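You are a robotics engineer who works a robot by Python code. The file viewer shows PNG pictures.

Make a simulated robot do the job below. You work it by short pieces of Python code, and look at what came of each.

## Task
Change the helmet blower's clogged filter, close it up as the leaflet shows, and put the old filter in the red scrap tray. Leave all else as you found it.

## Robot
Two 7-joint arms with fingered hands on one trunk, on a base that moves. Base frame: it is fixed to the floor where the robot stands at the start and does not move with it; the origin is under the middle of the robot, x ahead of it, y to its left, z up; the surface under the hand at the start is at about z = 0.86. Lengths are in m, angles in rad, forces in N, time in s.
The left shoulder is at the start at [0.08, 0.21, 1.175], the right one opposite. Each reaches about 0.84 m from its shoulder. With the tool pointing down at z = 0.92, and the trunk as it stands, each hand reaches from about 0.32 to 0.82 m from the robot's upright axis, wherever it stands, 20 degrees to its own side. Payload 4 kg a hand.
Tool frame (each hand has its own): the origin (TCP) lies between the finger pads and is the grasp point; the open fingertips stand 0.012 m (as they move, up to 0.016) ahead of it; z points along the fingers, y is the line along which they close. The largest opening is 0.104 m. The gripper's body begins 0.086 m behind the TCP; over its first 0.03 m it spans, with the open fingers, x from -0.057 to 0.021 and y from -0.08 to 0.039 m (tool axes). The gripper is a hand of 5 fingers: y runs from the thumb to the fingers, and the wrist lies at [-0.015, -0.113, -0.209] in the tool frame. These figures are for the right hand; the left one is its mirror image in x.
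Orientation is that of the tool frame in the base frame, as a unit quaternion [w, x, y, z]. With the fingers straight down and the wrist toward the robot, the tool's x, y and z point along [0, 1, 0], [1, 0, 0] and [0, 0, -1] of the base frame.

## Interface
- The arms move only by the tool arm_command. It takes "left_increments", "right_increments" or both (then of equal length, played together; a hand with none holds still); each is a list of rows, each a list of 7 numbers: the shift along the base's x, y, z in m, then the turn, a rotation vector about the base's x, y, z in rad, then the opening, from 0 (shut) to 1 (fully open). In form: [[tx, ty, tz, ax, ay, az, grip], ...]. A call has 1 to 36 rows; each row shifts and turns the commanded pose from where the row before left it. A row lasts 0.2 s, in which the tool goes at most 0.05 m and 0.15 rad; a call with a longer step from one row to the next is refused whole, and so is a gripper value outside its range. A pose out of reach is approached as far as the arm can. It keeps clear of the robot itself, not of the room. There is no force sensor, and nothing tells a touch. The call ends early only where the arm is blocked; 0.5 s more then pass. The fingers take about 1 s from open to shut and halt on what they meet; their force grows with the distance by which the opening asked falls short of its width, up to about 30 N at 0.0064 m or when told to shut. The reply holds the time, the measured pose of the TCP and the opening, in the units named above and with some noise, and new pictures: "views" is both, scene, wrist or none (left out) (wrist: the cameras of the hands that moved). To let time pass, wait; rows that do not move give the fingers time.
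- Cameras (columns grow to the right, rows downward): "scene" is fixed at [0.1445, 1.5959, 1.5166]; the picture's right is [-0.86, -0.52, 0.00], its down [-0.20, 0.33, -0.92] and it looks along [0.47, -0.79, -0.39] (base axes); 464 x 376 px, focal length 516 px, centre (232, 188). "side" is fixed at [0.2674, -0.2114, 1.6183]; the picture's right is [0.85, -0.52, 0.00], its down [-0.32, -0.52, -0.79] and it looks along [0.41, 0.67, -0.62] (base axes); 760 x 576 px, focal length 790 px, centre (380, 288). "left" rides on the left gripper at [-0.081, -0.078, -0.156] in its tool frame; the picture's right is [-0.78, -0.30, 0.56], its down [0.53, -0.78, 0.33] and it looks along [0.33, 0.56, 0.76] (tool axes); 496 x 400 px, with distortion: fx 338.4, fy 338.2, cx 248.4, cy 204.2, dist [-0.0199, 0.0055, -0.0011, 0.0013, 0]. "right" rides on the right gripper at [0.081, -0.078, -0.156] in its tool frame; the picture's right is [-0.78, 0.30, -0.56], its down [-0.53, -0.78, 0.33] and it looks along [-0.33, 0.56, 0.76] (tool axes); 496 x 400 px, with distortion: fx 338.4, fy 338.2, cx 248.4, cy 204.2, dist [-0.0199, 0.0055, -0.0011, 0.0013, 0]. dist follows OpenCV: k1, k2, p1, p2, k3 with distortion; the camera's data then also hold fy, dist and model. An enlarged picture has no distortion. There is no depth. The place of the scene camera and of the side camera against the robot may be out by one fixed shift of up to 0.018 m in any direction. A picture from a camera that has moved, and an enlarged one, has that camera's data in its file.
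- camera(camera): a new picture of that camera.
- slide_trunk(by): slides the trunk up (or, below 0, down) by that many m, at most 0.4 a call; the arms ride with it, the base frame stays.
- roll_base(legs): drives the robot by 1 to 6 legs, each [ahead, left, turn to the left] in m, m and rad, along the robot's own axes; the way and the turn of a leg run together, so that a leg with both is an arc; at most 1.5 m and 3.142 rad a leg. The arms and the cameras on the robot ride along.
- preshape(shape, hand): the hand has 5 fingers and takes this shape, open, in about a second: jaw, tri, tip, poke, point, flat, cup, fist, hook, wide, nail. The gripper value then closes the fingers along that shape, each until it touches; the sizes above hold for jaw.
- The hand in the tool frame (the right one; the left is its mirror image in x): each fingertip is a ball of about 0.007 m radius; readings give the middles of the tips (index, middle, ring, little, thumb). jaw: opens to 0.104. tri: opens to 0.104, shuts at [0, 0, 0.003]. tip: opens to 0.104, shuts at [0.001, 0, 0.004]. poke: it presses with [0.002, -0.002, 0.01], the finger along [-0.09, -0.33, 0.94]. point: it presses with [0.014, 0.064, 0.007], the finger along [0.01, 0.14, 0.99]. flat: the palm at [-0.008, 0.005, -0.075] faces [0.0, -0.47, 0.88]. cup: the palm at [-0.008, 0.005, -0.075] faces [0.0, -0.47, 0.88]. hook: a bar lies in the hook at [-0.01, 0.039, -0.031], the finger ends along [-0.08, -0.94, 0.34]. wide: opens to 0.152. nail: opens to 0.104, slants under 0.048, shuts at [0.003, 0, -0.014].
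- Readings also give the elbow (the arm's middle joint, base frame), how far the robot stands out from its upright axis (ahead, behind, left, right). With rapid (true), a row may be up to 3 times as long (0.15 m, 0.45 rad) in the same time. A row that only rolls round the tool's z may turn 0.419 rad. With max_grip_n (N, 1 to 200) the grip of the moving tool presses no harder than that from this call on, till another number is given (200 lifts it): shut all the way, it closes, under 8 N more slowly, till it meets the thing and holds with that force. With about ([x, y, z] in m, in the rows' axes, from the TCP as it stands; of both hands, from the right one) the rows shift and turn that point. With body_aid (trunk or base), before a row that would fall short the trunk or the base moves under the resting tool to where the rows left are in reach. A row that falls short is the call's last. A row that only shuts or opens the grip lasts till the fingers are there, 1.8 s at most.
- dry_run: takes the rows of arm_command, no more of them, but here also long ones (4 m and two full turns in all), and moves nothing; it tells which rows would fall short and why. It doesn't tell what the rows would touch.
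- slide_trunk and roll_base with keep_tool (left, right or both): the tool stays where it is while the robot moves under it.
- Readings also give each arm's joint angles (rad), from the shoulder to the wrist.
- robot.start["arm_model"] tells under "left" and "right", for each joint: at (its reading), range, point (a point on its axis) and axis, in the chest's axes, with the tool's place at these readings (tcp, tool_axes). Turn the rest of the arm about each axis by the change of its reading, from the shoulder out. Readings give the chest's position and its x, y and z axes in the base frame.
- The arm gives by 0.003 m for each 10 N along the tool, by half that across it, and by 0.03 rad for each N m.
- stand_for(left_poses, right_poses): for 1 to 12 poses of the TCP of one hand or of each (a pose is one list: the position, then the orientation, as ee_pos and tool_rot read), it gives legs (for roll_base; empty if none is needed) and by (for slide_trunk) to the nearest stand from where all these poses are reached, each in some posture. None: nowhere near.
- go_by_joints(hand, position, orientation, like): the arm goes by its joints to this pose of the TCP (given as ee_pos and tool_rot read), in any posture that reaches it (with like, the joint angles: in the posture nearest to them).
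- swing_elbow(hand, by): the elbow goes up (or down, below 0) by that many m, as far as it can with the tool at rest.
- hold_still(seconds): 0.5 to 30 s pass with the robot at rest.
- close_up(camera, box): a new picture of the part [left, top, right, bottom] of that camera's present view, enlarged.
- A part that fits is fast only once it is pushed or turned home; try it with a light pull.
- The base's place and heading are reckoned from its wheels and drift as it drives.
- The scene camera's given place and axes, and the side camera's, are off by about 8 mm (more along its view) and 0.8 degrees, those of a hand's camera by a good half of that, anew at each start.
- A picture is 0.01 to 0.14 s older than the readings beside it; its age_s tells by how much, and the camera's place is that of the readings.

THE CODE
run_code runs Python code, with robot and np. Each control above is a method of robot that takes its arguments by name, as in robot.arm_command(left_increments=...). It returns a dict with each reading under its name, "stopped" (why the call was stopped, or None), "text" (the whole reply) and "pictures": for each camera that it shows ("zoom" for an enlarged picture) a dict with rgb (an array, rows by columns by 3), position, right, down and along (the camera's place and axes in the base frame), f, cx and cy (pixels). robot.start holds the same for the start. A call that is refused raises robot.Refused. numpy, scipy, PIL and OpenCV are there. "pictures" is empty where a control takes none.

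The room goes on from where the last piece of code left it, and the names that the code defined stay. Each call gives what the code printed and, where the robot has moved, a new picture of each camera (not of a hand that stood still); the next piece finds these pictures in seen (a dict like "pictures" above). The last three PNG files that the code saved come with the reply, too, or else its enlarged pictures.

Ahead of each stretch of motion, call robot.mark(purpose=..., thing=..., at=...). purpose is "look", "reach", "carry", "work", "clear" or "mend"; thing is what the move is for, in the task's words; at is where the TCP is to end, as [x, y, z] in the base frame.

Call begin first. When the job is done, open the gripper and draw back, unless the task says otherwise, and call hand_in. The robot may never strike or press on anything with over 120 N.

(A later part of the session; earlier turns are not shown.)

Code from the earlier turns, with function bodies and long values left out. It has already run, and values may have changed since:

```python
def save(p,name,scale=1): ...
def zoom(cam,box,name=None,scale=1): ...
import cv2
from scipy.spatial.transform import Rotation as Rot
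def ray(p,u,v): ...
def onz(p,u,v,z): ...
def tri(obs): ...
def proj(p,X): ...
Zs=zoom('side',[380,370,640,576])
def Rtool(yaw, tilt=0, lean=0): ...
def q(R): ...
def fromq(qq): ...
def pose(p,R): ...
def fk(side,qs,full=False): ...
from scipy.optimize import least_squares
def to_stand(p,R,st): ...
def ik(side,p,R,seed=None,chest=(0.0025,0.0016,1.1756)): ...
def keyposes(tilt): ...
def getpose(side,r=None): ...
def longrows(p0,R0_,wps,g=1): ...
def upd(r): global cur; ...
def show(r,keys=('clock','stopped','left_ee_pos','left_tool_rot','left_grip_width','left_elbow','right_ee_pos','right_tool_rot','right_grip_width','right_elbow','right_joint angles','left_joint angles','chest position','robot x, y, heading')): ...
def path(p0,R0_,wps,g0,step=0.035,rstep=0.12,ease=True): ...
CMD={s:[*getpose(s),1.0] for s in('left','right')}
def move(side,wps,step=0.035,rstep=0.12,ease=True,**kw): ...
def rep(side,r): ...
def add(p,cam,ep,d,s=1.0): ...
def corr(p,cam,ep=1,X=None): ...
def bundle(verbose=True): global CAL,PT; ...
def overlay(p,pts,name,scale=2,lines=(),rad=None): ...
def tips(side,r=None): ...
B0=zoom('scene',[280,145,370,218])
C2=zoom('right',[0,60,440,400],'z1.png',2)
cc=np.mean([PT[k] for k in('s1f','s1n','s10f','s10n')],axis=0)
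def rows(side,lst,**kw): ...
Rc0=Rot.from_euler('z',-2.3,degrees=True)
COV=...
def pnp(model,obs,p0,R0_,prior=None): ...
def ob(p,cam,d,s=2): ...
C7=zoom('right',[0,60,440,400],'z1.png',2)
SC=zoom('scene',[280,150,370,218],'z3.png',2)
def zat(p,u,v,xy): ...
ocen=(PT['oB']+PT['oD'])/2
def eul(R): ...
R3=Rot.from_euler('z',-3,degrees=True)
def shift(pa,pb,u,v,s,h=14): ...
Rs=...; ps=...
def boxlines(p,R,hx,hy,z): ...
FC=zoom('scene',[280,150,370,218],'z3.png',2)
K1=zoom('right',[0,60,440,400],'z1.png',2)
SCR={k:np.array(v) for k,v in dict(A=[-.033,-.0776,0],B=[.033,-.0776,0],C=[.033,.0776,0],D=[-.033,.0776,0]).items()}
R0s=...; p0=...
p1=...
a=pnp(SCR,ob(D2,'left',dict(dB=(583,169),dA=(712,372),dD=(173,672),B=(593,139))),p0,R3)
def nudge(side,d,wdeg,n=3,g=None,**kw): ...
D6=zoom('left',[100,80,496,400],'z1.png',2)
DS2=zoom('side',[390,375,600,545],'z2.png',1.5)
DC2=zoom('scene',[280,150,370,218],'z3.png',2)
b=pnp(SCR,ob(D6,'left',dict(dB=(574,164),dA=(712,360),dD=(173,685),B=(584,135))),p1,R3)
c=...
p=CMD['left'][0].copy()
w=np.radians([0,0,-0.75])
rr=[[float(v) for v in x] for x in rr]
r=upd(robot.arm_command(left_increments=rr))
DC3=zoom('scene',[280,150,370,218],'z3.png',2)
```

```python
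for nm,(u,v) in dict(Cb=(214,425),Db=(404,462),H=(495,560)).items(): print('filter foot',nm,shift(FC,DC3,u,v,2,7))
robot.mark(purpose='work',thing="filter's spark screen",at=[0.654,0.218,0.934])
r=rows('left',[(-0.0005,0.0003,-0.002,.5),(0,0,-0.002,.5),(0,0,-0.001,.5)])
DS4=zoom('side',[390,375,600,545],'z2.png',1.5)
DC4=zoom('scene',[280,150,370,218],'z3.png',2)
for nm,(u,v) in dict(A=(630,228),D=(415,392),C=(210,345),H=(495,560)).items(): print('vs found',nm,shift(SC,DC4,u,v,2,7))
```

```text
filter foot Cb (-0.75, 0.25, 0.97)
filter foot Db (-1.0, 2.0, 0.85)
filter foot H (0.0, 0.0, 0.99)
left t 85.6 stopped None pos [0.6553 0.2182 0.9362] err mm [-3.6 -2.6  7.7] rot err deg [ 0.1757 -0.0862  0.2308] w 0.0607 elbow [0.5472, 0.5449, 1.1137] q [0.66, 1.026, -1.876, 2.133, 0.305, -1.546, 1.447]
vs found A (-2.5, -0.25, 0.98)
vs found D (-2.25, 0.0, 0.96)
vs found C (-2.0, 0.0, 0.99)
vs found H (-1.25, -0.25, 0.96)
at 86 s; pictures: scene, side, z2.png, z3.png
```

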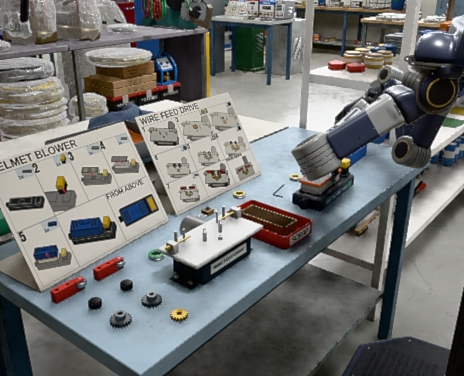

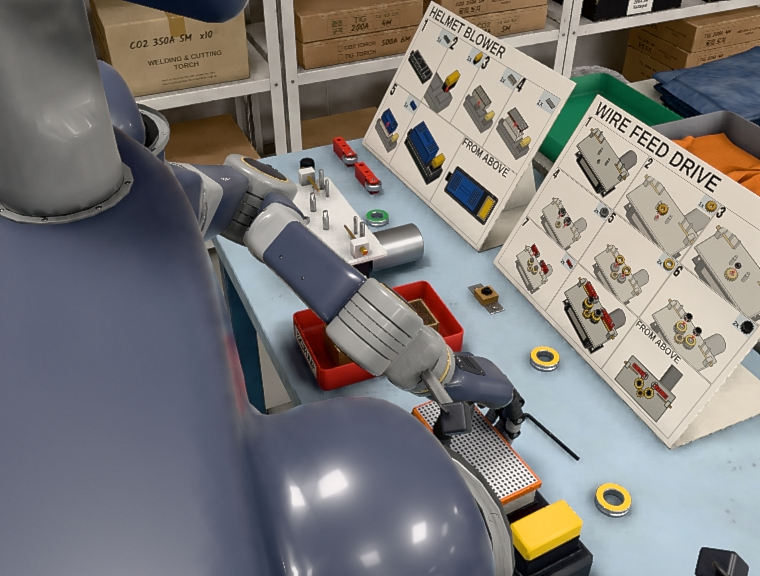

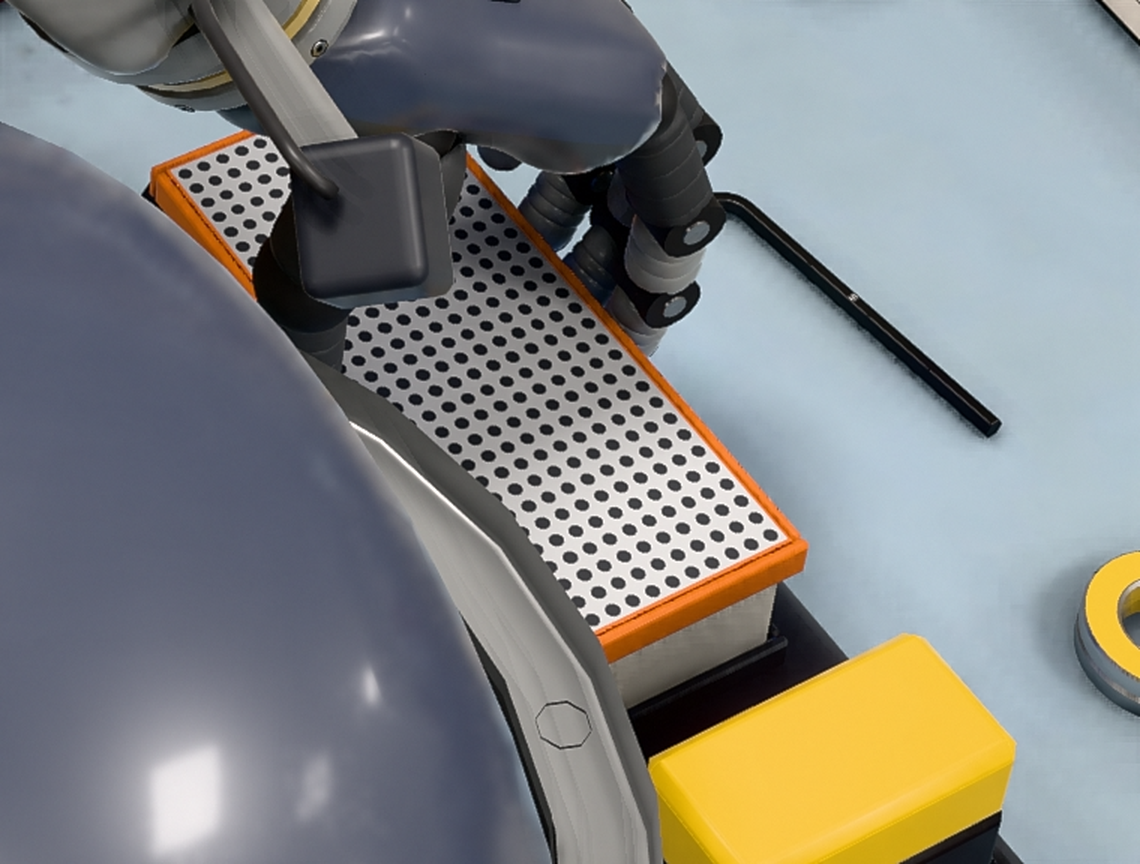

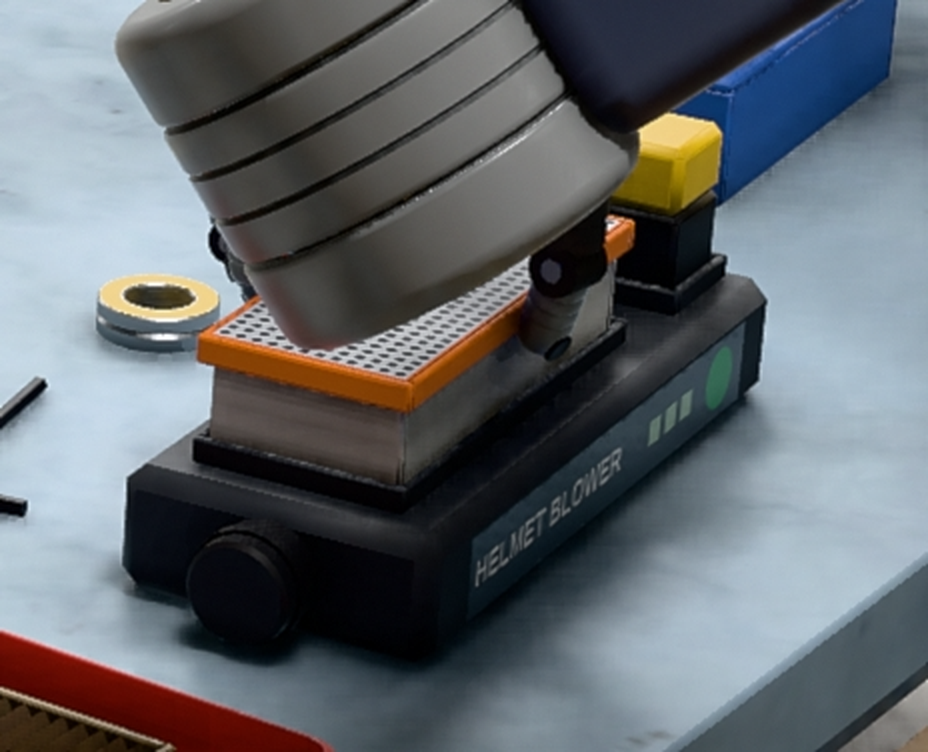

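```python
robot.mark(purpose='clear',thing="filter's spark screen",at=[0.75,0.60,1.22])
r=rows('left',[(0,0,0.0035,.5),(0,0,0,.88)])
p=CMD['left'][0].copy()
r=move('left',[([p[0],p[1],0.98],Rtool(-3.5),.95),([0.675,0.28,1.06],Rtool(-3),1),([0.72,0.45,1.17],Rtool(-1),1),([0.75,0.60,1.22],Rtool(1),1)],step=0.042)
GS=zoom('side',[390,375,600,545],'z2.png',1.5)
GC=zoom('scene',[280,150,370,218],'z3.png',2)
for nm,(u,v) in dict(A=(630,228),B=(440,183),D=(415,392),C=(210,345),H=(495,560)).items(): print('vs found',nm,shift(SC,GC,u,v,2,7))
pk,Rk,e=pnp(COV,ob(K1,'right',dict(cC=(279,290),cD=(126,513),s1f=(290,326),s1n=(179,493),s6f=(580,504),cDb=(108,535))),np.array([.7,-.17,.909]),Rc0,prior=np.r_[1,1,.001,.005,.005,1]);print('cover on bench',pk,eul(Rk),e)
pk2,Rk2,e=pnp(COV,ob(C7,'right',dict(cC=(371,158),cD=(177,437),s1f=(387,205),s1n=(252,414),cA=(821,774),cDb=(144,486))),np.array([.7,-.17,.909]),Rc0,prior=np.r_[1,1,.001,.005,.005,1]);print('cover on bench',pk2,eul(Rk2),e)
```

```text
left t 87.2 stopped None pos [0.6548 0.2186 0.9357] err mm [-4.1 -2.2  3.7] rot err deg [0.1831 0.0752 0.0684] w 0.0918 elbow [0.5448, 0.545, 1.1151] q [0.66, 1.025, -1.876, 2.135, 0.307, -1.55, 1.445]
left t 91.3 stopped None pos [0.7468 0.598  1.2231] err mm [-3.2 -2.   3.1] rot err deg [-0.0789 -0.2438 -0.0275] w 0.1017 elbow [0.4185, 0.6595, 1.2255] q [1.302, 1.489, -0.805, 1.536, 1.325, -1.684, 0.113]
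vs found A (-2.0, 0.0, 0.99)
vs found B (-2.0, 0.0, 0.98)
vs found D (-1.5, 0.0, 0.98)
vs found C (-1.5, 0.0, 0.99)
vs found H (-1.25, -0.25, 0.97)
cover on bench [ 0.6994 -0.1705  0.908 ] [ 0.1388  0.0721 -2.7655] 1.0006441347781276
cover on bench [ 0.6977 -0.1705  0.9062] [ 0.1916  0.1023 -2.4477] 2.818648275861757
at 91 s; pictures: scene, left, side, z2.png, z3.png
```

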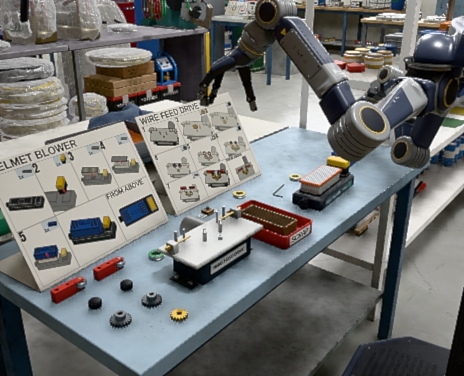

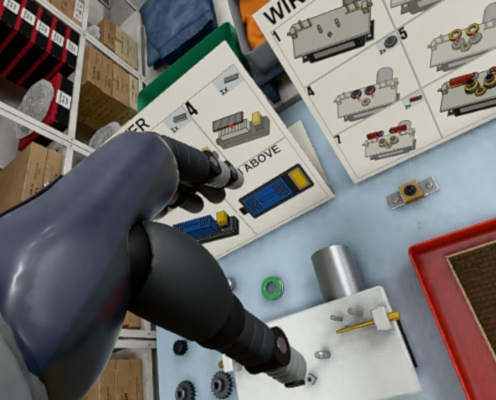

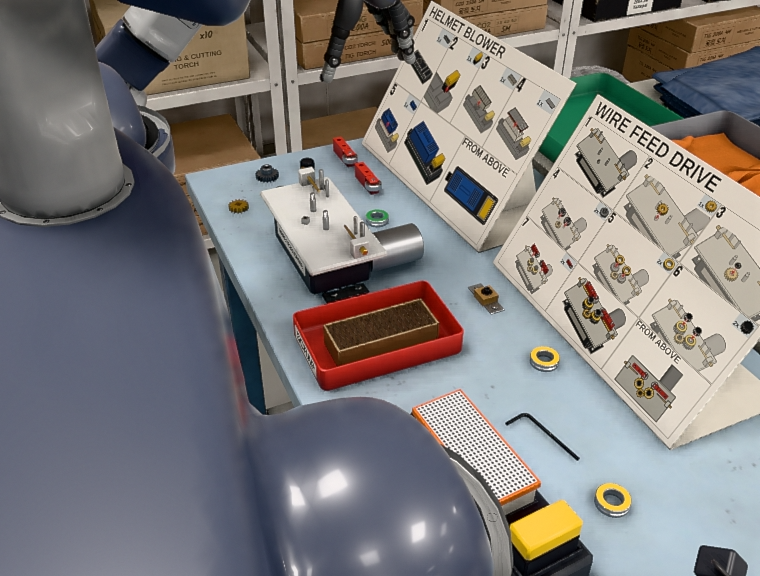

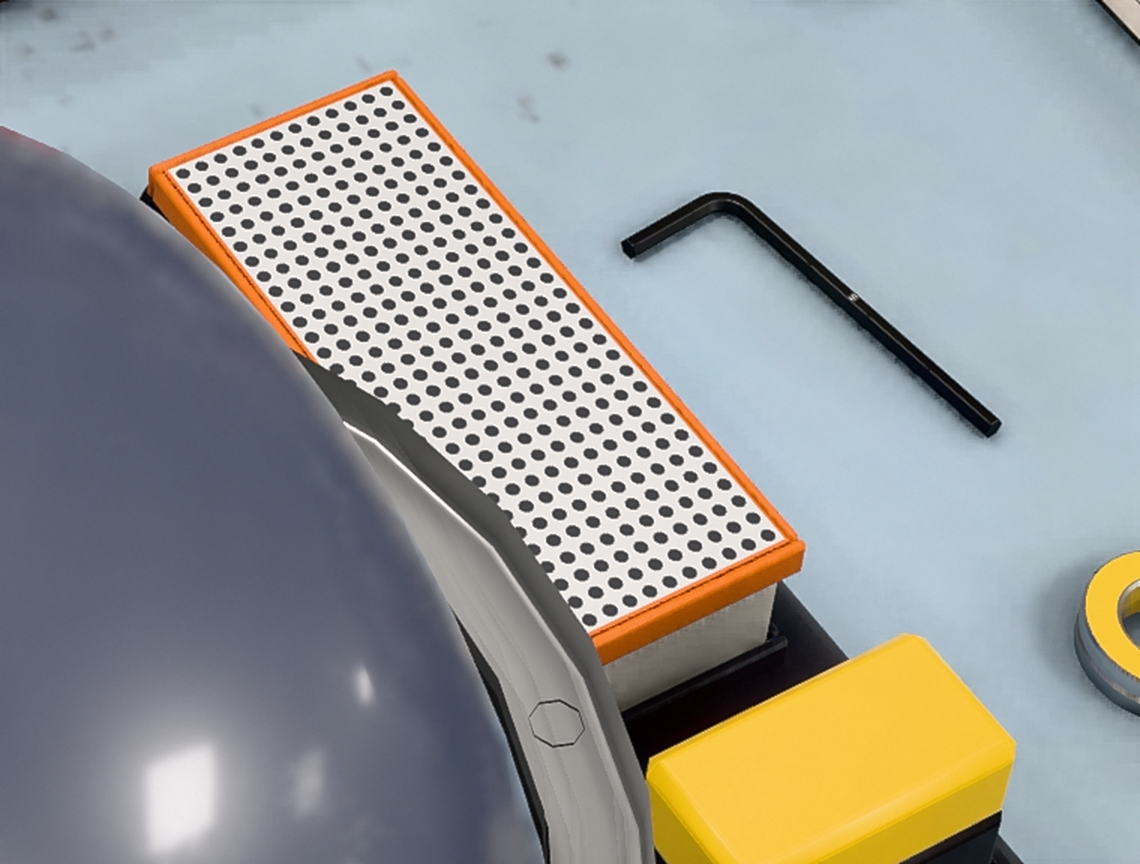

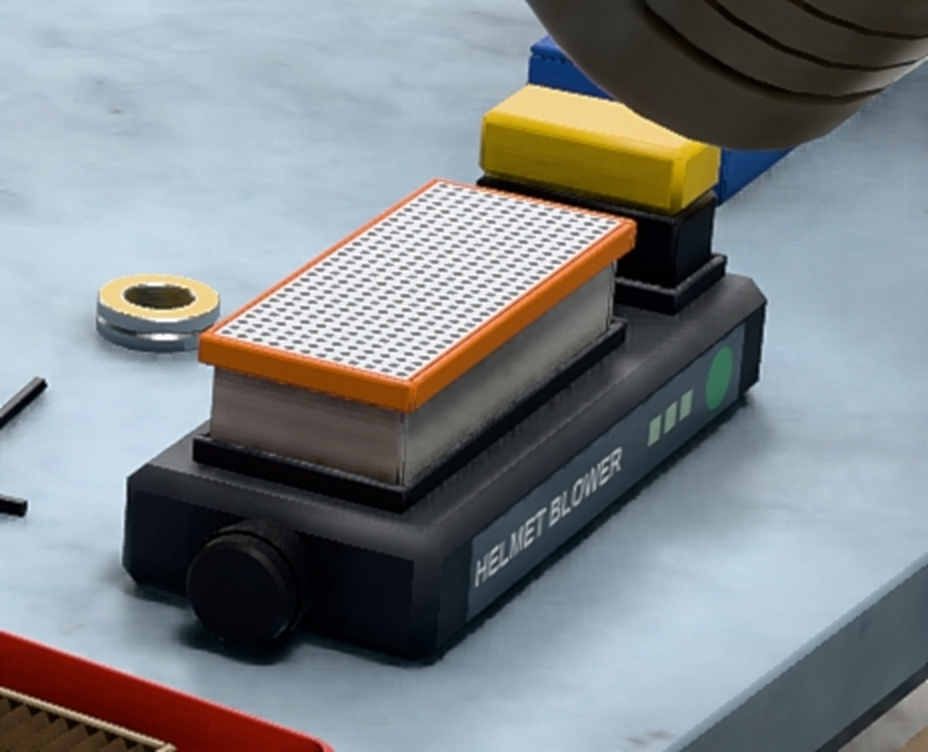

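```python
robot.mark(purpose='reach',thing="helmet blower's cover",at=[0.6985,-0.1705,0.89])
r=move('right',[([0.6998,-0.169,0.8885],Rtool(-2.6),1)],step=0.025)
r=rows('right',[(0,0,0,0.85),(0,0,0,0.58)],max_grip_n=30)
print(r['right_fingertips'])
assert 0.062<r['right_grip_width']<0.075
K2=zoom('right',[0,60,440,400],'z1.png',2)
robot.mark(purpose='carry',thing="helmet blower's cover",at=[0.655,0.22,0.928])
r=move('right',[([0.699,-0.165,0.94],Rtool(-2.6),.58),([0.69,-0.08,1.01],Rtool(-2.7),.58),([0.665,0.15,1.022],Rtool(-3),.58),([0.657,0.222,1.01],Rtool(-3.1),.58),([0.657,0.2225,0.982],Rtool(-3.1),.58)],step=0.035)
print(r['right_fingertips'])
K3=zoom('right',[0,60,440,400],'z1.png',2)
KS=zoom('side',[390,335,620,545],'z2.png',1.5)
KC=zoom('scene',[280,140,370,213],'z3.png',2)
```

```text
right t 92.8 stopped None pos [ 0.6983 -0.1709  0.8882] err mm [-1.5 -1.9 -0.3] rot err deg [0.0037 0.162  0.0071] w 0.1004 elbow [0.3705, -0.0218, 0.9636] q [-0.541, 0.119, 1.127, 1.92, 0.225, -1.415, -0.541]
right t 94.2 stopped None pos [ 0.6984 -0.1705  0.8881] err mm [-1.4 -1.5 -0.4] rot err deg [-0.1583  0.1657  0.0071] w 0.0847 elbow [0.3658, -0.022, 0.9624] q [-0.545, 0.117, 1.127, 1.92, 0.225, -1.414, -0.538]
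[[0.0065, 0.0451, 0.006], [-0.011, 0.0449, 0.003], [-0.027, 0.0479, -0.0001], [-0.0427, 0.0488, -0.0149], [-0.0005, -0.0402, 0.0051]]
Traceback (most recent call last):
  File "code63", line 6, in <module>
    assert 0.062<r['right_grip_width']<0.075
           ^^^^^^^^^^^^^^^^^^^^^^^^^^^^^^^^^
AssertionError
at 94 s; pictures: scene, right, side
```

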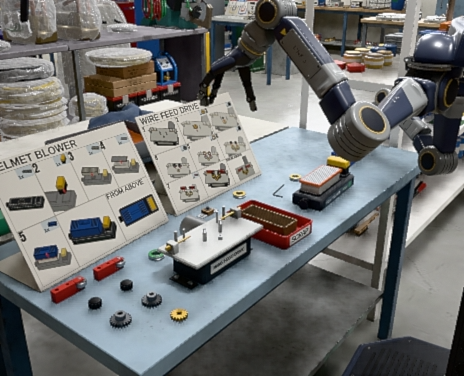

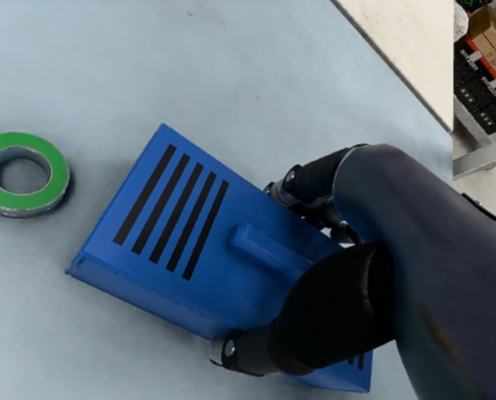

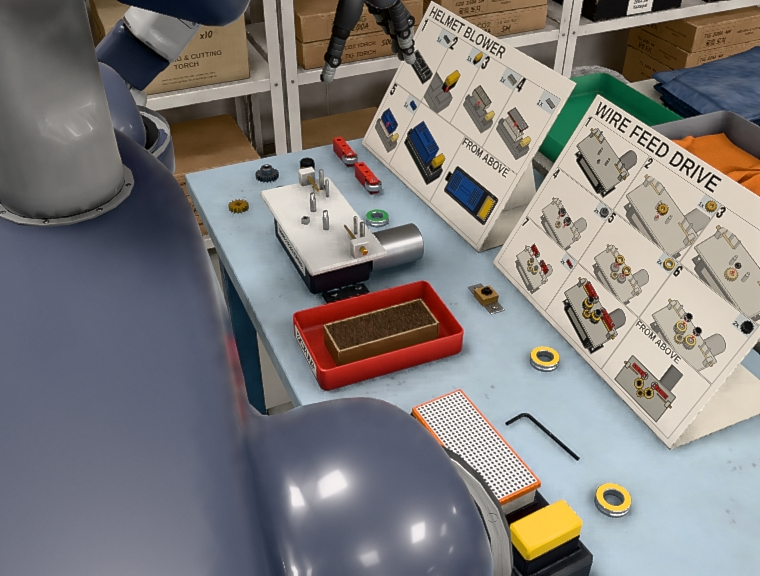

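```python
r=robot.close_up(camera='right',box=[180,120,420,400]);save(r['pictures']['zoom'],'z1.png',2)
print(r['text'])
H=zoom('scene',[310,125,390,190],'z2.png',2)
```

```text
1.40 times; it has an f, cx and cy of its own
at 94 s; pictures: z1.png, z2.png
```

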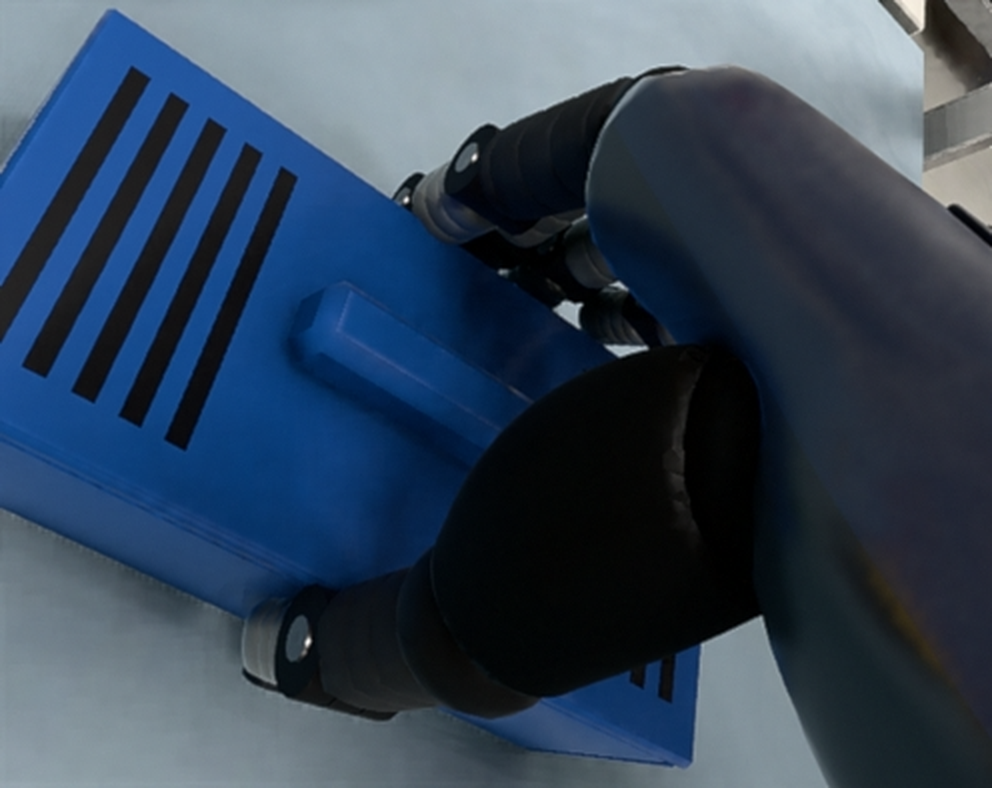

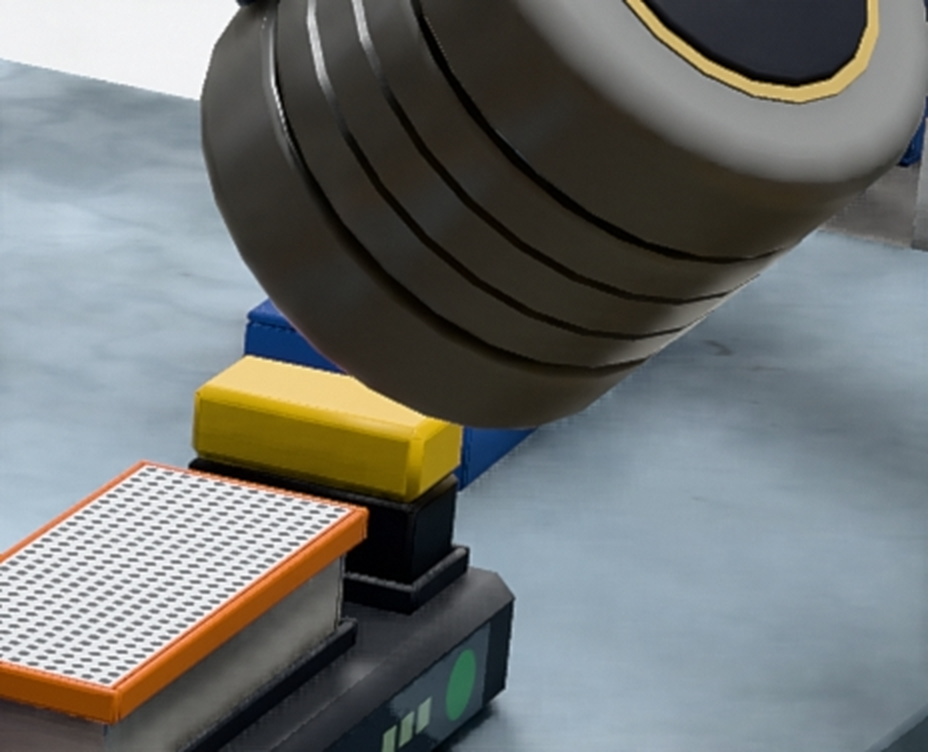

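```python
r=rows('right',[(0,0,0,0.45)])
print(r['right_fingertips'])
```

```text
right t 94.6 stopped None pos [ 0.6985 -0.1705  0.8882] err mm [-1.3 -1.5 -0.3] rot err deg [-0.1583  0.1657  0.0071] w 0.0848 elbow [0.3658, -0.022, 0.9624] q [-0.545, 0.117, 1.127, 1.92, 0.225, -1.414, -0.538]
[[0.005, 0.0444, 0.0059], [-0.011, 0.0449, 0.003], [-0.027, 0.0479, -0.0001], [-0.0427, 0.0488, -0.0149], [-0.0005, -0.0402, 0.0051]]
at 95 s; pictures: scene, side
```

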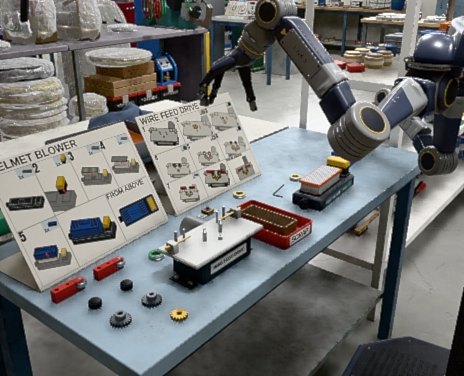

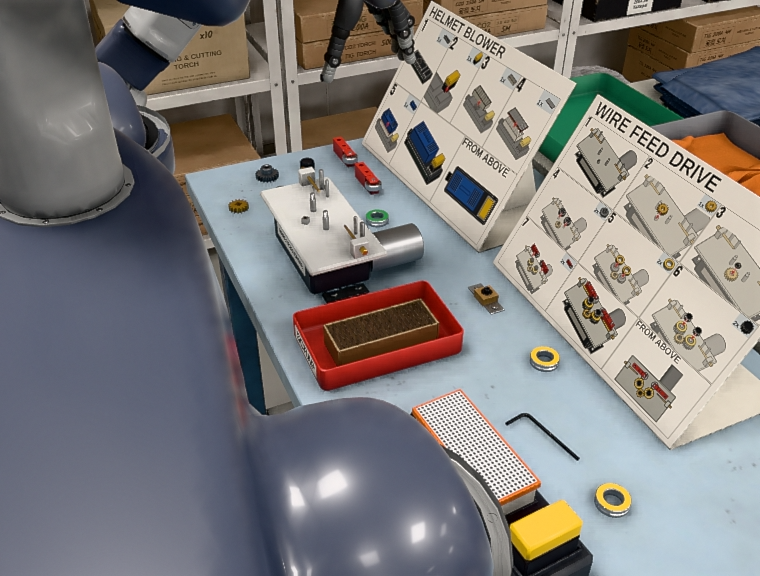

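```python
K2=zoom('right',[0,60,440,400])
robot.mark(purpose='carry',thing="helmet blower's cover",at=[0.655,0.22,0.928])
r=move('right',[([0.6995,-0.167,0.925],Rtool(-2.6),.45)],step=0.015)
print(r['right_fingertips'])
K2b=zoom('right',[0,60,440,400],'z1.png',2)
for nm,(u,v) in dict(C=(372,170),D=(182,440),A=(800,745)).items(): print(nm,shift(K2,K2b,u,v,2,9))
```

```text
right t 96.1 stopped None pos [ 0.6997 -0.1688  0.9265] err mm [ 0.2 -1.8  1.5] rot err deg [-0.0792  0.0828  0.0071] w 0.085 elbow [0.3994, -0.0071, 0.9677] q [-0.471, 0.237, 1.096, 1.993, 0.15, -1.564, -0.586]
[[0.005, 0.0444, 0.0059], [-0.011, 0.0449, 0.003], [-0.027, 0.0479, -0.0001], [-0.0427, 0.0488, -0.0149], [-0.0005, -0.0402, 0.0051]]
C (1.25, -1.25, 1.0)
D (0.75, -1.0, 0.93)
A (-2.0, -0.25, 0.98)
at 96 s; pictures: scene, right, side, z1.png
```

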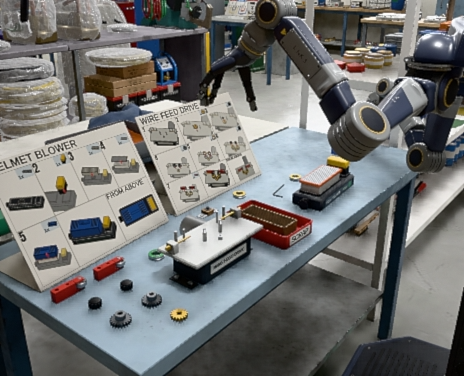

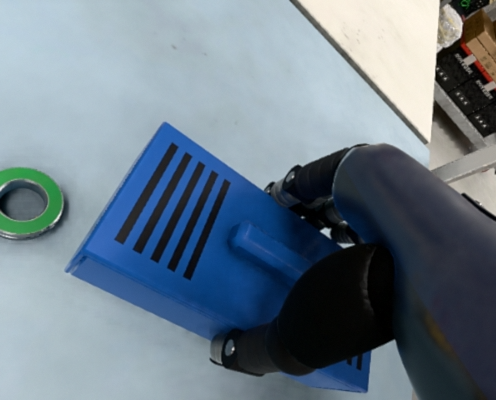

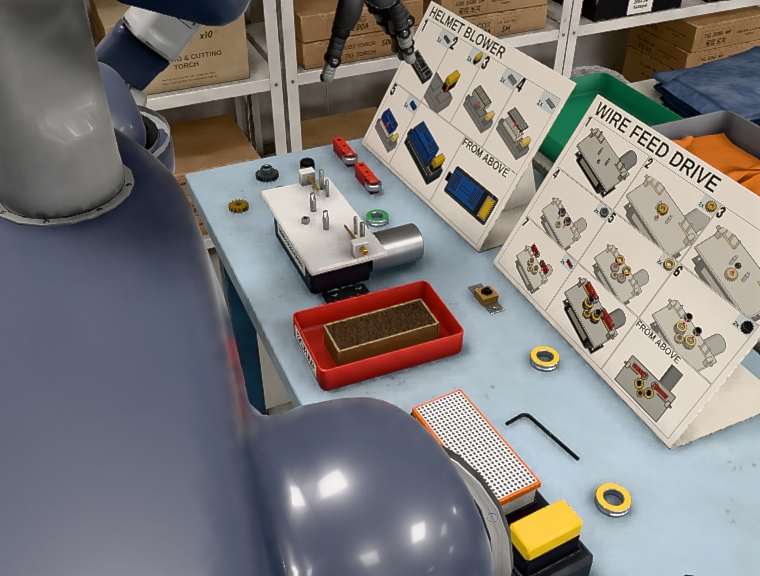

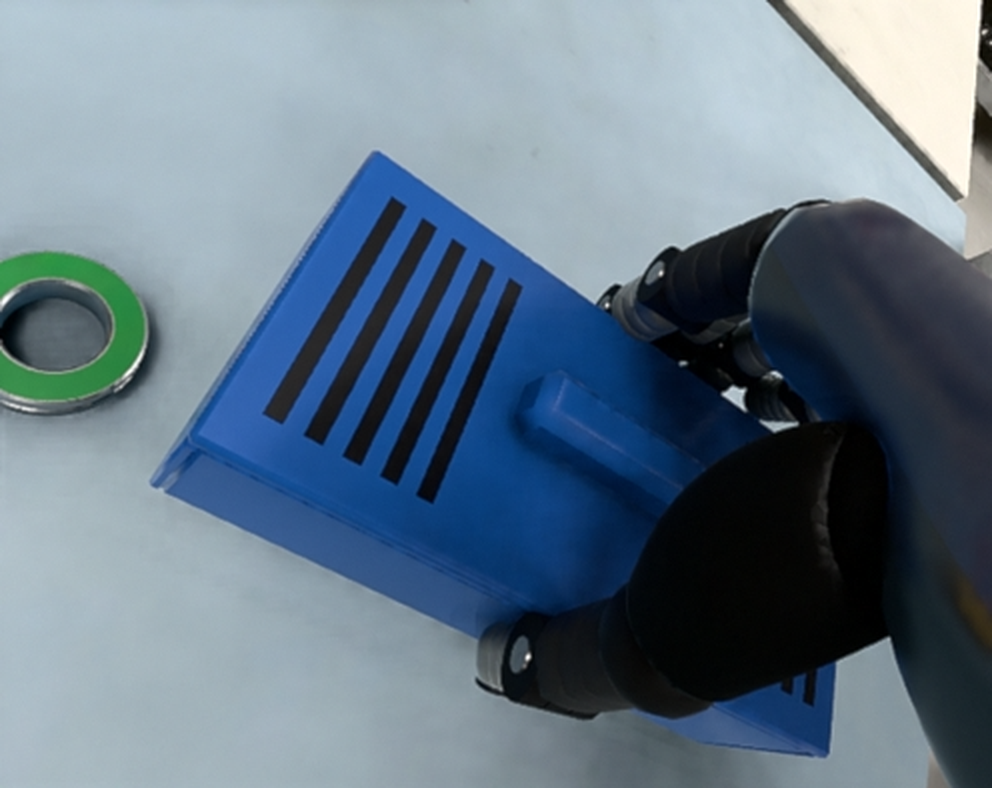

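```python
r=move('right',[([0.695,-0.12,0.99],Rtool(-2.6),.45),([0.685,-0.04,1.02],Rtool(-2.7),.45),([0.665,0.15,1.022],Rtool(-2.9),.45),([0.656,0.222,1.008],Rtool(-2.9),.45),([0.656,0.2225,0.979],Rtool(-2.9),.45)],step=0.035)
print(r['right_fingertips'])
K3=zoom('right',[0,60,440,400],'z1.png',2)
KS=zoom('side',[390,335,620,545],'z2.png',1.5)
KC=zoom('scene',[280,140,370,213],'z3.png',2)
```

```text
right t 100.2 stopped None pos [0.6545 0.2198 0.9796] err mm [-1.5 -2.7  0.6] rot err deg [0.245  0.0748 0.3071] w 0.085 elbow [0.3685, 0.0591, 0.9858] q [-1.337, 0.45, 0.476, 1.859, -0.702, -1.735, 0.599]
[[0.0063, 0.0443, 0.0056], [-0.011, 0.0449, 0.003], [-0.027, 0.0479, -0.0001], [-0.0427, 0.0488, -0.0149], [0.0005, -0.0399, 0.0051]]
at 100 s; pictures: scene, right, side, z1.png, z2.png, z3.png
```

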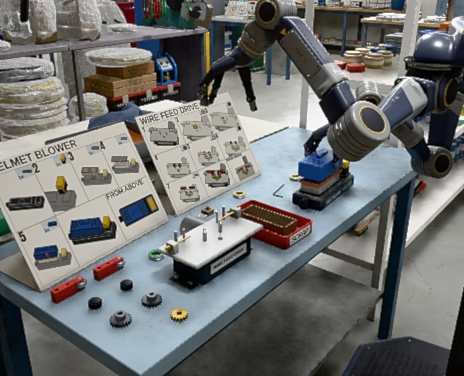

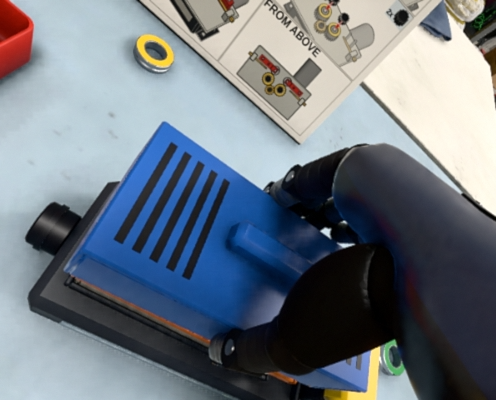

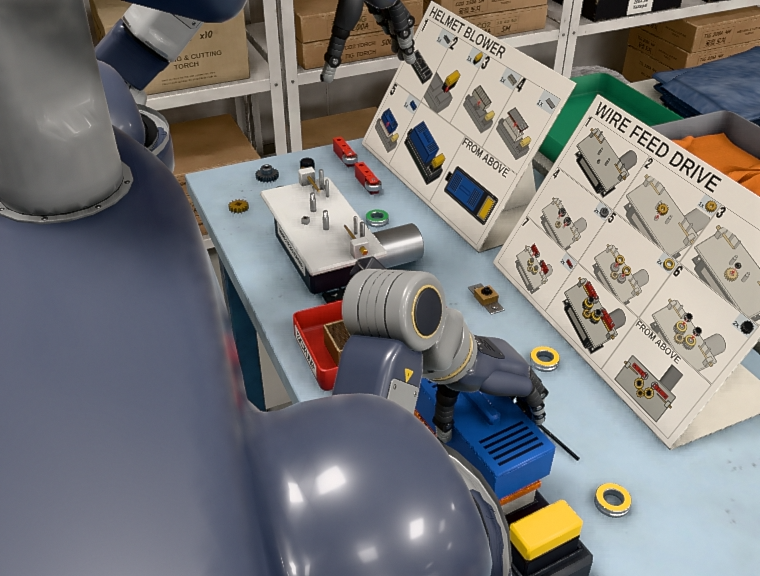

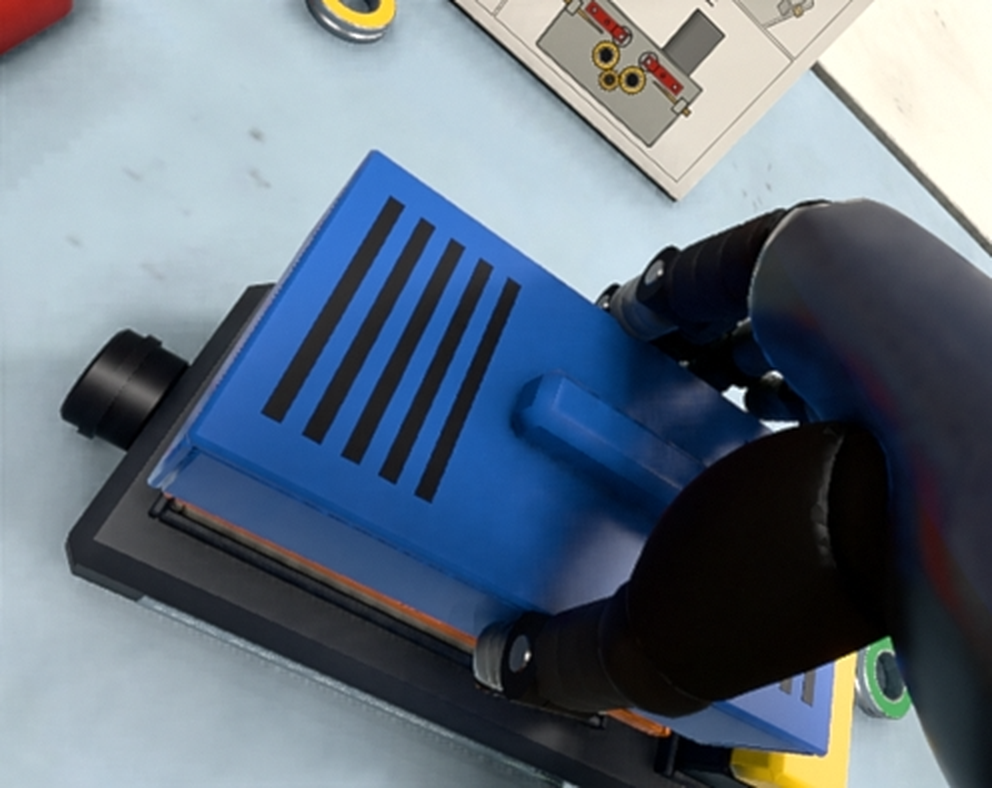

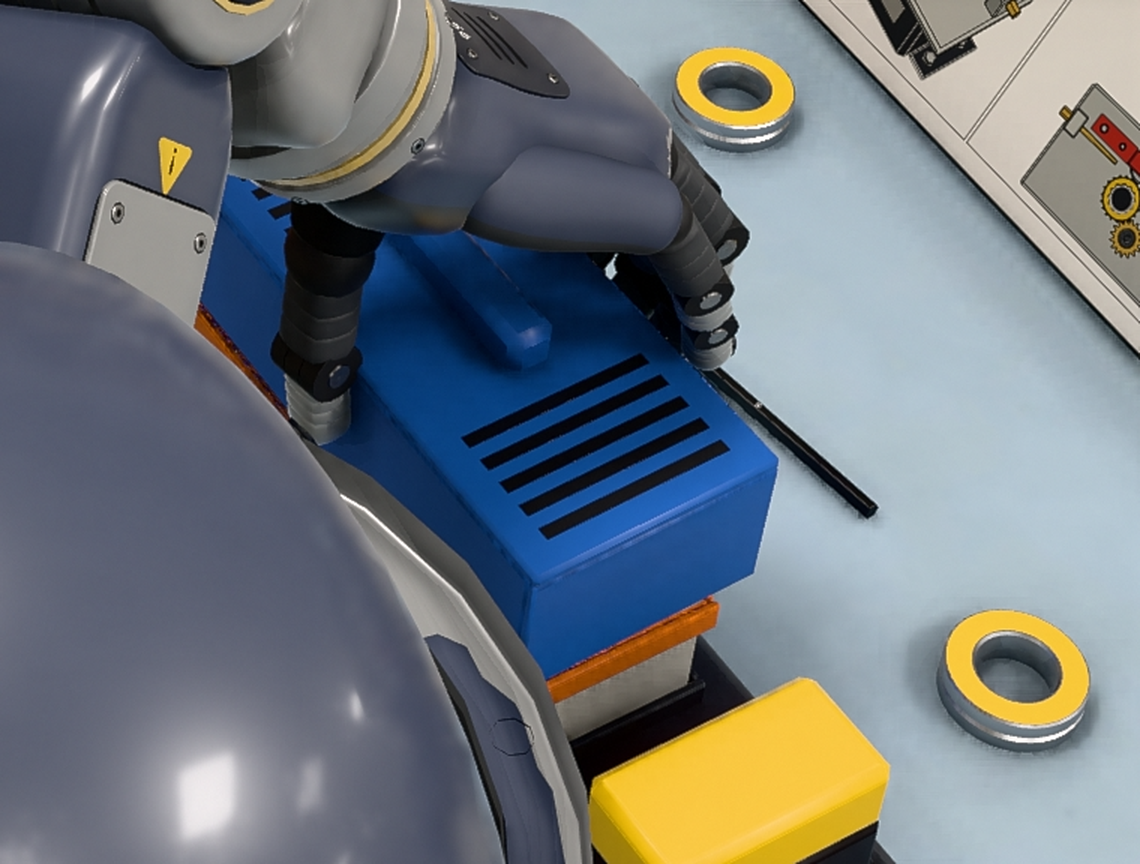

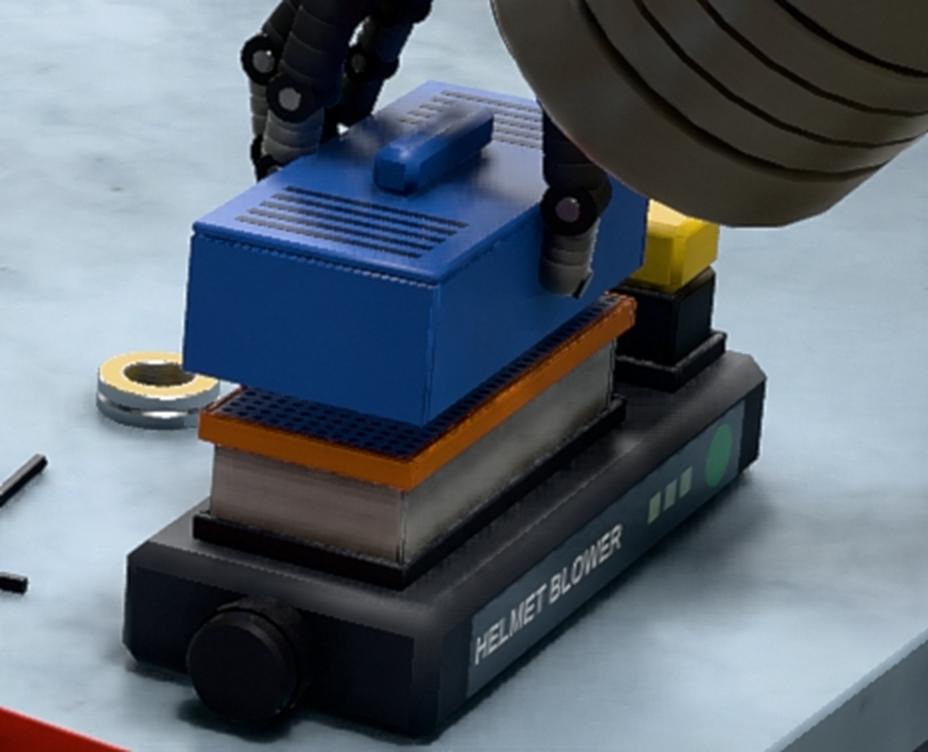

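```python
COV.update(cCb=np.array([.0365,.0812,-.0475]),cBb=np.array([.0365,-.0812,-.0475]),cDb=np.array([-.0365,.0812,-.0475]))
q0=pnp(COV,ob(Zs,'side',dict(s6f=(397,237),s6n=(276,293),s10n=(331,361),s10f=(453,301),cB=(484,308)),1)+ob(B0,'scene',dict(cB=(432,182),cC=(192,345),cD=(432,402),cCb=(182,488),cDb=(420,546))),cc,Rc0);print('as found',q0[0],eul(q0[1]),q0[2])
q1=pnp(COV,ob(KS,'side',dict(s6f=(640,352),s6n=(461,438),s10n=(548,540),s10f=(731,449),cB=(778,460)),1.5)+ob(KC,'scene',dict(cB=(430,80),cC=(193,224),cD=(438,276),cCb=(183,369),cDb=(425,425))),cc,Rc0);print('now',q1[0],eul(q1[1]),q1[2])
h0=pnp(COV,ob(C2,'right',dict(cC=(371,150),cD=(180,432),s1f=(386,196),s1n=(253,409),cA=(830,766))),cc,Rc0);print('hand as found',h0[0],eul(h0[1]),h0[2])
h1=pnp(COV,ob(K3,'right',dict(cC=(374,149),cD=(186,435),s1f=(389,196),s1n=(261,411),cA=(826,752))),cc,Rc0);print('hand now',h1[0],eul(h1[1]),h1[2])
s2=pnp(SCR,ob(GS,'side',dict(C=(393,70),D=(149,168),B=(805,542)),1.5)+ob(GC,'scene',dict(B=(436,178),A=(635,221),D=(412,381),C=(200,333))),ocen,R3);print('screen',s2[0],eul(s2[1]),s2[2])
print('seat',ps,eul(Rs))
print('bottom centre now',q1[0]+q1[1].apply([0,0,-.0475]),'as found',q0[0]+q0[1].apply([0,0,-.0475]))
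```

```text
as found [0.6537 0.2192 0.9468] [ 0.2892 -0.3543 -2.1878] 2.48127359744052
now [0.6561 0.2204 0.9977] [ 1.6352 -0.6322 -1.4615] 2.973244084560008
hand as found [0.6538 0.2205 0.945 ] [ 0.1265  0.6221 -2.2093] 0.4160916867950277
hand now [0.6579 0.2213 0.9957] [ 0.4939 -1.3272 -1.6984] 1.3790414480470758
screen [0.655  0.2202 0.9405] [ 0.08    0.0416 -2.9801] 1.135824555390485
seat [0.6555 0.2201 0.9082] [ 0.015  -0.0086 -3.1096]
bottom centre now [0.6567 0.2218 0.9503] as found [0.654  0.2194 0.8993]
at 100 s; pictures: none, as the robot has not moved
```

```python
from scipy.ndimage import map_coordinates,gaussian_filter
def lab(p):
    if '_lab' not in p:
        im=np.asarray(p['rgb']).astype('uint8');p['_lab']=gaussian_filter(cv2.cvtColor(im,cv2.COLOR_RGB2LAB).astype(float),(0.6,0.6,0))
    return p['_lab']
def find_edges(p,cam,pos,R,edges,rng=5):
    pc=corr(p,cam);L=lab(p);out=[]
    for nm,a_,b_,t0,t1 in edges:
        for t in np.linspace(t0,t1,14):
            X=np.array(a_)+t*(np.array(b_)-np.array(a_));u=proj(pc,pos+R.apply(X));u2=proj(pc,pos+R.apply(X+0.01*(np.array(b_)-np.array(a_))))
            d=(u2-u)/np.linalg.norm(u2-u);n=np.array([-d[1],d[0]]);s=np.arange(-rng,rng+.01,0.25)
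            prof=np.zeros((len(s),3))
            for k in(-1.5,0,1.5):
                pts=u+k*d+s[:,None]*n-0.5
                prof+=np.stack([map_coordinates(L[...,c],[pts[:,1],pts[:,0]],order=1,mode='nearest') for c in range(3)],1)
            g=np.linalg.norm(np.gradient(prof,axis=0)*[0.6,1,1],axis=1);i=np.argmax(g)
            if i<2 or i>len(s)-3 or g[i]<2.5: continue
            w=np.clip(g-0.6*g[i],0,None)*(np.abs(s-s[i])<1.5);out.append((nm,X,u+n*(w@s/w.sum()),n))
    return out
hx,hy,Hc=.0368,.0815,.0475
V=dict(A=[-hx,-hy,-.0005],B=[hx,-hy,-.0005],C=[hx,hy,-.0005],D=[-hx,hy,-.0005]);V.update({k+'b':[v[0],v[1],-Hc] for k,v in list(V.items())})
def E(n1,n2,t0=.1,t1=.9): return (n1+n2,V[n1],V[n2],t0,t1)
def slots(ys):
    o=[]
    for y,nm in ys: o.append((nm,[-.0278,y,0],[.0278,y,0],.1,.9))
    return o
ED={'scene':[E('C','B',.03,.22),E('B','A',.05,.4),E('C','Cb'),E('Cb','Db'),E('Db','Ab',.03,.4)],
    'side':[E('B','C',.02,.12),E('B','Bb'),E('Bb','Ab',.05,.3),E('Db','Ab',.1,.25)]+slots([(-.0738,'s10'),(-.038,'s6')]),
    'right':[E('C','B',.03,.38),E('Db','Ab',.05,.35)]+slots([(.0738,'s1'),(.038,'s5')])}
def resid(p,cam,pos,R,found,nz=None):
    X=CAL.copy()
    if nz is not None: X[:6]+=nz
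    pc=corr(p,cam,1,X);return np.array([(proj(pc,pos+R.apply(Xm))-u)@n for nm,Xm,u,n in found])
pos0=np.array([0.6542,0.2199,0.9462]);Rr0=Rot.from_euler('z',-2.3,degrees=True)
BIAS={}
for cam,p,rng in(('scene',B0,4),('side',Zs,2.5),('right',C2,3.5)):
    f=find_edges(p,cam,pos0,Rr0,ED[cam],rng);rs=resid(p,cam,pos0,Rr0,f);pc=corr(p,cam)
    for nm in sorted({x[0] for x in f}):
        v=rs[[x[0]==nm for x in f]];Xm=[x[1] for x in f if x[0]==nm][0];dist=(pos0+Rr0.apply(Xm)-pc['position'])@pc['along']
        BIAS[cam,nm]=np.median(v)*dist/p['f'];print(cam,nm,len(v),'bias mm %.2f sd px %.2f'%(BIAS[cam,nm]*1000,v.std()))
def fitcover(pics,pos,R,iters=3):
    for it in range(iters):
        F=[(cam,p,[x for x in find_edges(p,cam,pos,R,ED[cam],rng if it==0 else min(rng,3)) if (cam,x[0]) in BIAS]) for cam,p,rng in pics]
        def f(x):
            Rx=Rot.from_rotvec(x[3:6])*R;res=[x[6:]/np.r_[[.0006]*3,[.002]*3]]
            for cam,p,fo in F:
                pc=corr(p,cam);dist=np.array([(x[:3]+Rx.apply(q_[1])-pc['position'])@pc['along'] for q_ in fo])
                res.append((resid(p,cam,x[:3],Rx,fo,x[6:] if cam=='right' else None)*dist/p['f']-[BIAS[cam,q_[0]] for q_ in fo])/0.0005)
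            return np.concatenate(res)
        s=least_squares(f,np.r_[pos,np.zeros(9)],loss='cauchy',x_scale=.001);pos=s.x[:3];R=Rot.from_rotvec(s.x[3:6])*R
    i=6
    for cam,p,fo in F:
        rs=s.fun[i:i+len(fo)]*0.5;i+=len(fo)
        print(cam,{nm:round(float(np.median(rs[[x[0]==nm for x in fo]])),2) for nm in sorted({x[0] for x in fo})})
    print('top',pos,eul(R),'bottom',pos+R.apply([0,0,-Hc]),'nz',s.x[6:]);return pos,R
cp,cR=fitcover([('scene',KC,4),('side',KS,3)],q1[0],q1[1]);
cp,cR=fitcover([('scene',KC,4),('side',KS,3),('right',K3,4)],cp,cR)
ln=[(cp+cR.apply(V[a_]),cp+cR.apply(V[b_])) for a_,b_ in[('A','B'),('B','C'),('C','D'),('D','A'),('Ab','Bb'),('Cb','Db'),('Db','Ab'),('B','Bb'),('C','Cb'),('D','Db')]]
overlay(corr(KC,'scene'),[],'z1.png',lines=ln);overlay(corr(KS,'side'),[],'z2.png',1,lines=ln);overlay(corr(K3,'right'),[],'z3.png',lines=ln)
```

```text
scene BA 9 bias mm 0.35 sd px 0.15
scene CB 14 bias mm -0.45 sd px 0.09
scene CCb 14 bias mm 0.22 sd px 0.14
scene CbDb 14 bias mm 1.61 sd px 0.16
scene DbAb 14 bias mm 0.97 sd px 0.08
side BBb 1 bias mm 0.71 sd px 0.00
side BC 14 bias mm -0.04 sd px 0.10
side BbAb 14 bias mm 0.03 sd px 0.10
side DbAb 14 bias mm 0.58 sd px 0.09
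side s10 14 bias mm -0.41 sd px 0.07
side s6 14 bias mm -0.47 sd px 0.05
right CB 14 bias mm -1.09 sd px 0.25
right DbAb 14 bias mm -0.47 sd px 0.14
right s1 14 bias mm 0.41 sd px 0.06
right s5 14 bias mm 0.76 sd px 0.08
scene {'BA': -0.09, 'CB': 0.05, 'CCb': 0.03, 'CbDb': -2.03, 'DbAb': 0.09}
side {'BBb': 0.16, 'BC': 0.11, 'BbAb': -0.07, 'DbAb': -1.04, 's10': 0.06, 's6': -0.01}
top [0.6568 0.2212 0.9972] [ 1.4091 -0.2788 -1.5778] bottom [0.6571 0.2223 0.9497] nz [ 0.  0. -0.  0.  0.  0.]
scene {'BA': -1.75, 'CB': 0.1, 'CCb': 0.08, 'CbDb': -2.29, 'DbAb': 0.06}
side {'BBb': 0.16, 'BC': 0.05, 'BbAb': 0.02, 'DbAb': -1.12, 's10': 0.12, 's6': 0.01}
right {'CB': -0.04, 'DbAb': 0.06, 's1': 0.04, 's5': -0.05}
top [0.657  0.2213 0.997 ] [ 1.6045 -0.075  -1.4626] bottom [0.6571 0.2227 0.9496] nz [-0.0007  0.0003 -0.0004 -0.0005 -0.0014 -0.0004]
at 100 s; pictures: z1.png, z2.png, z3.png
```

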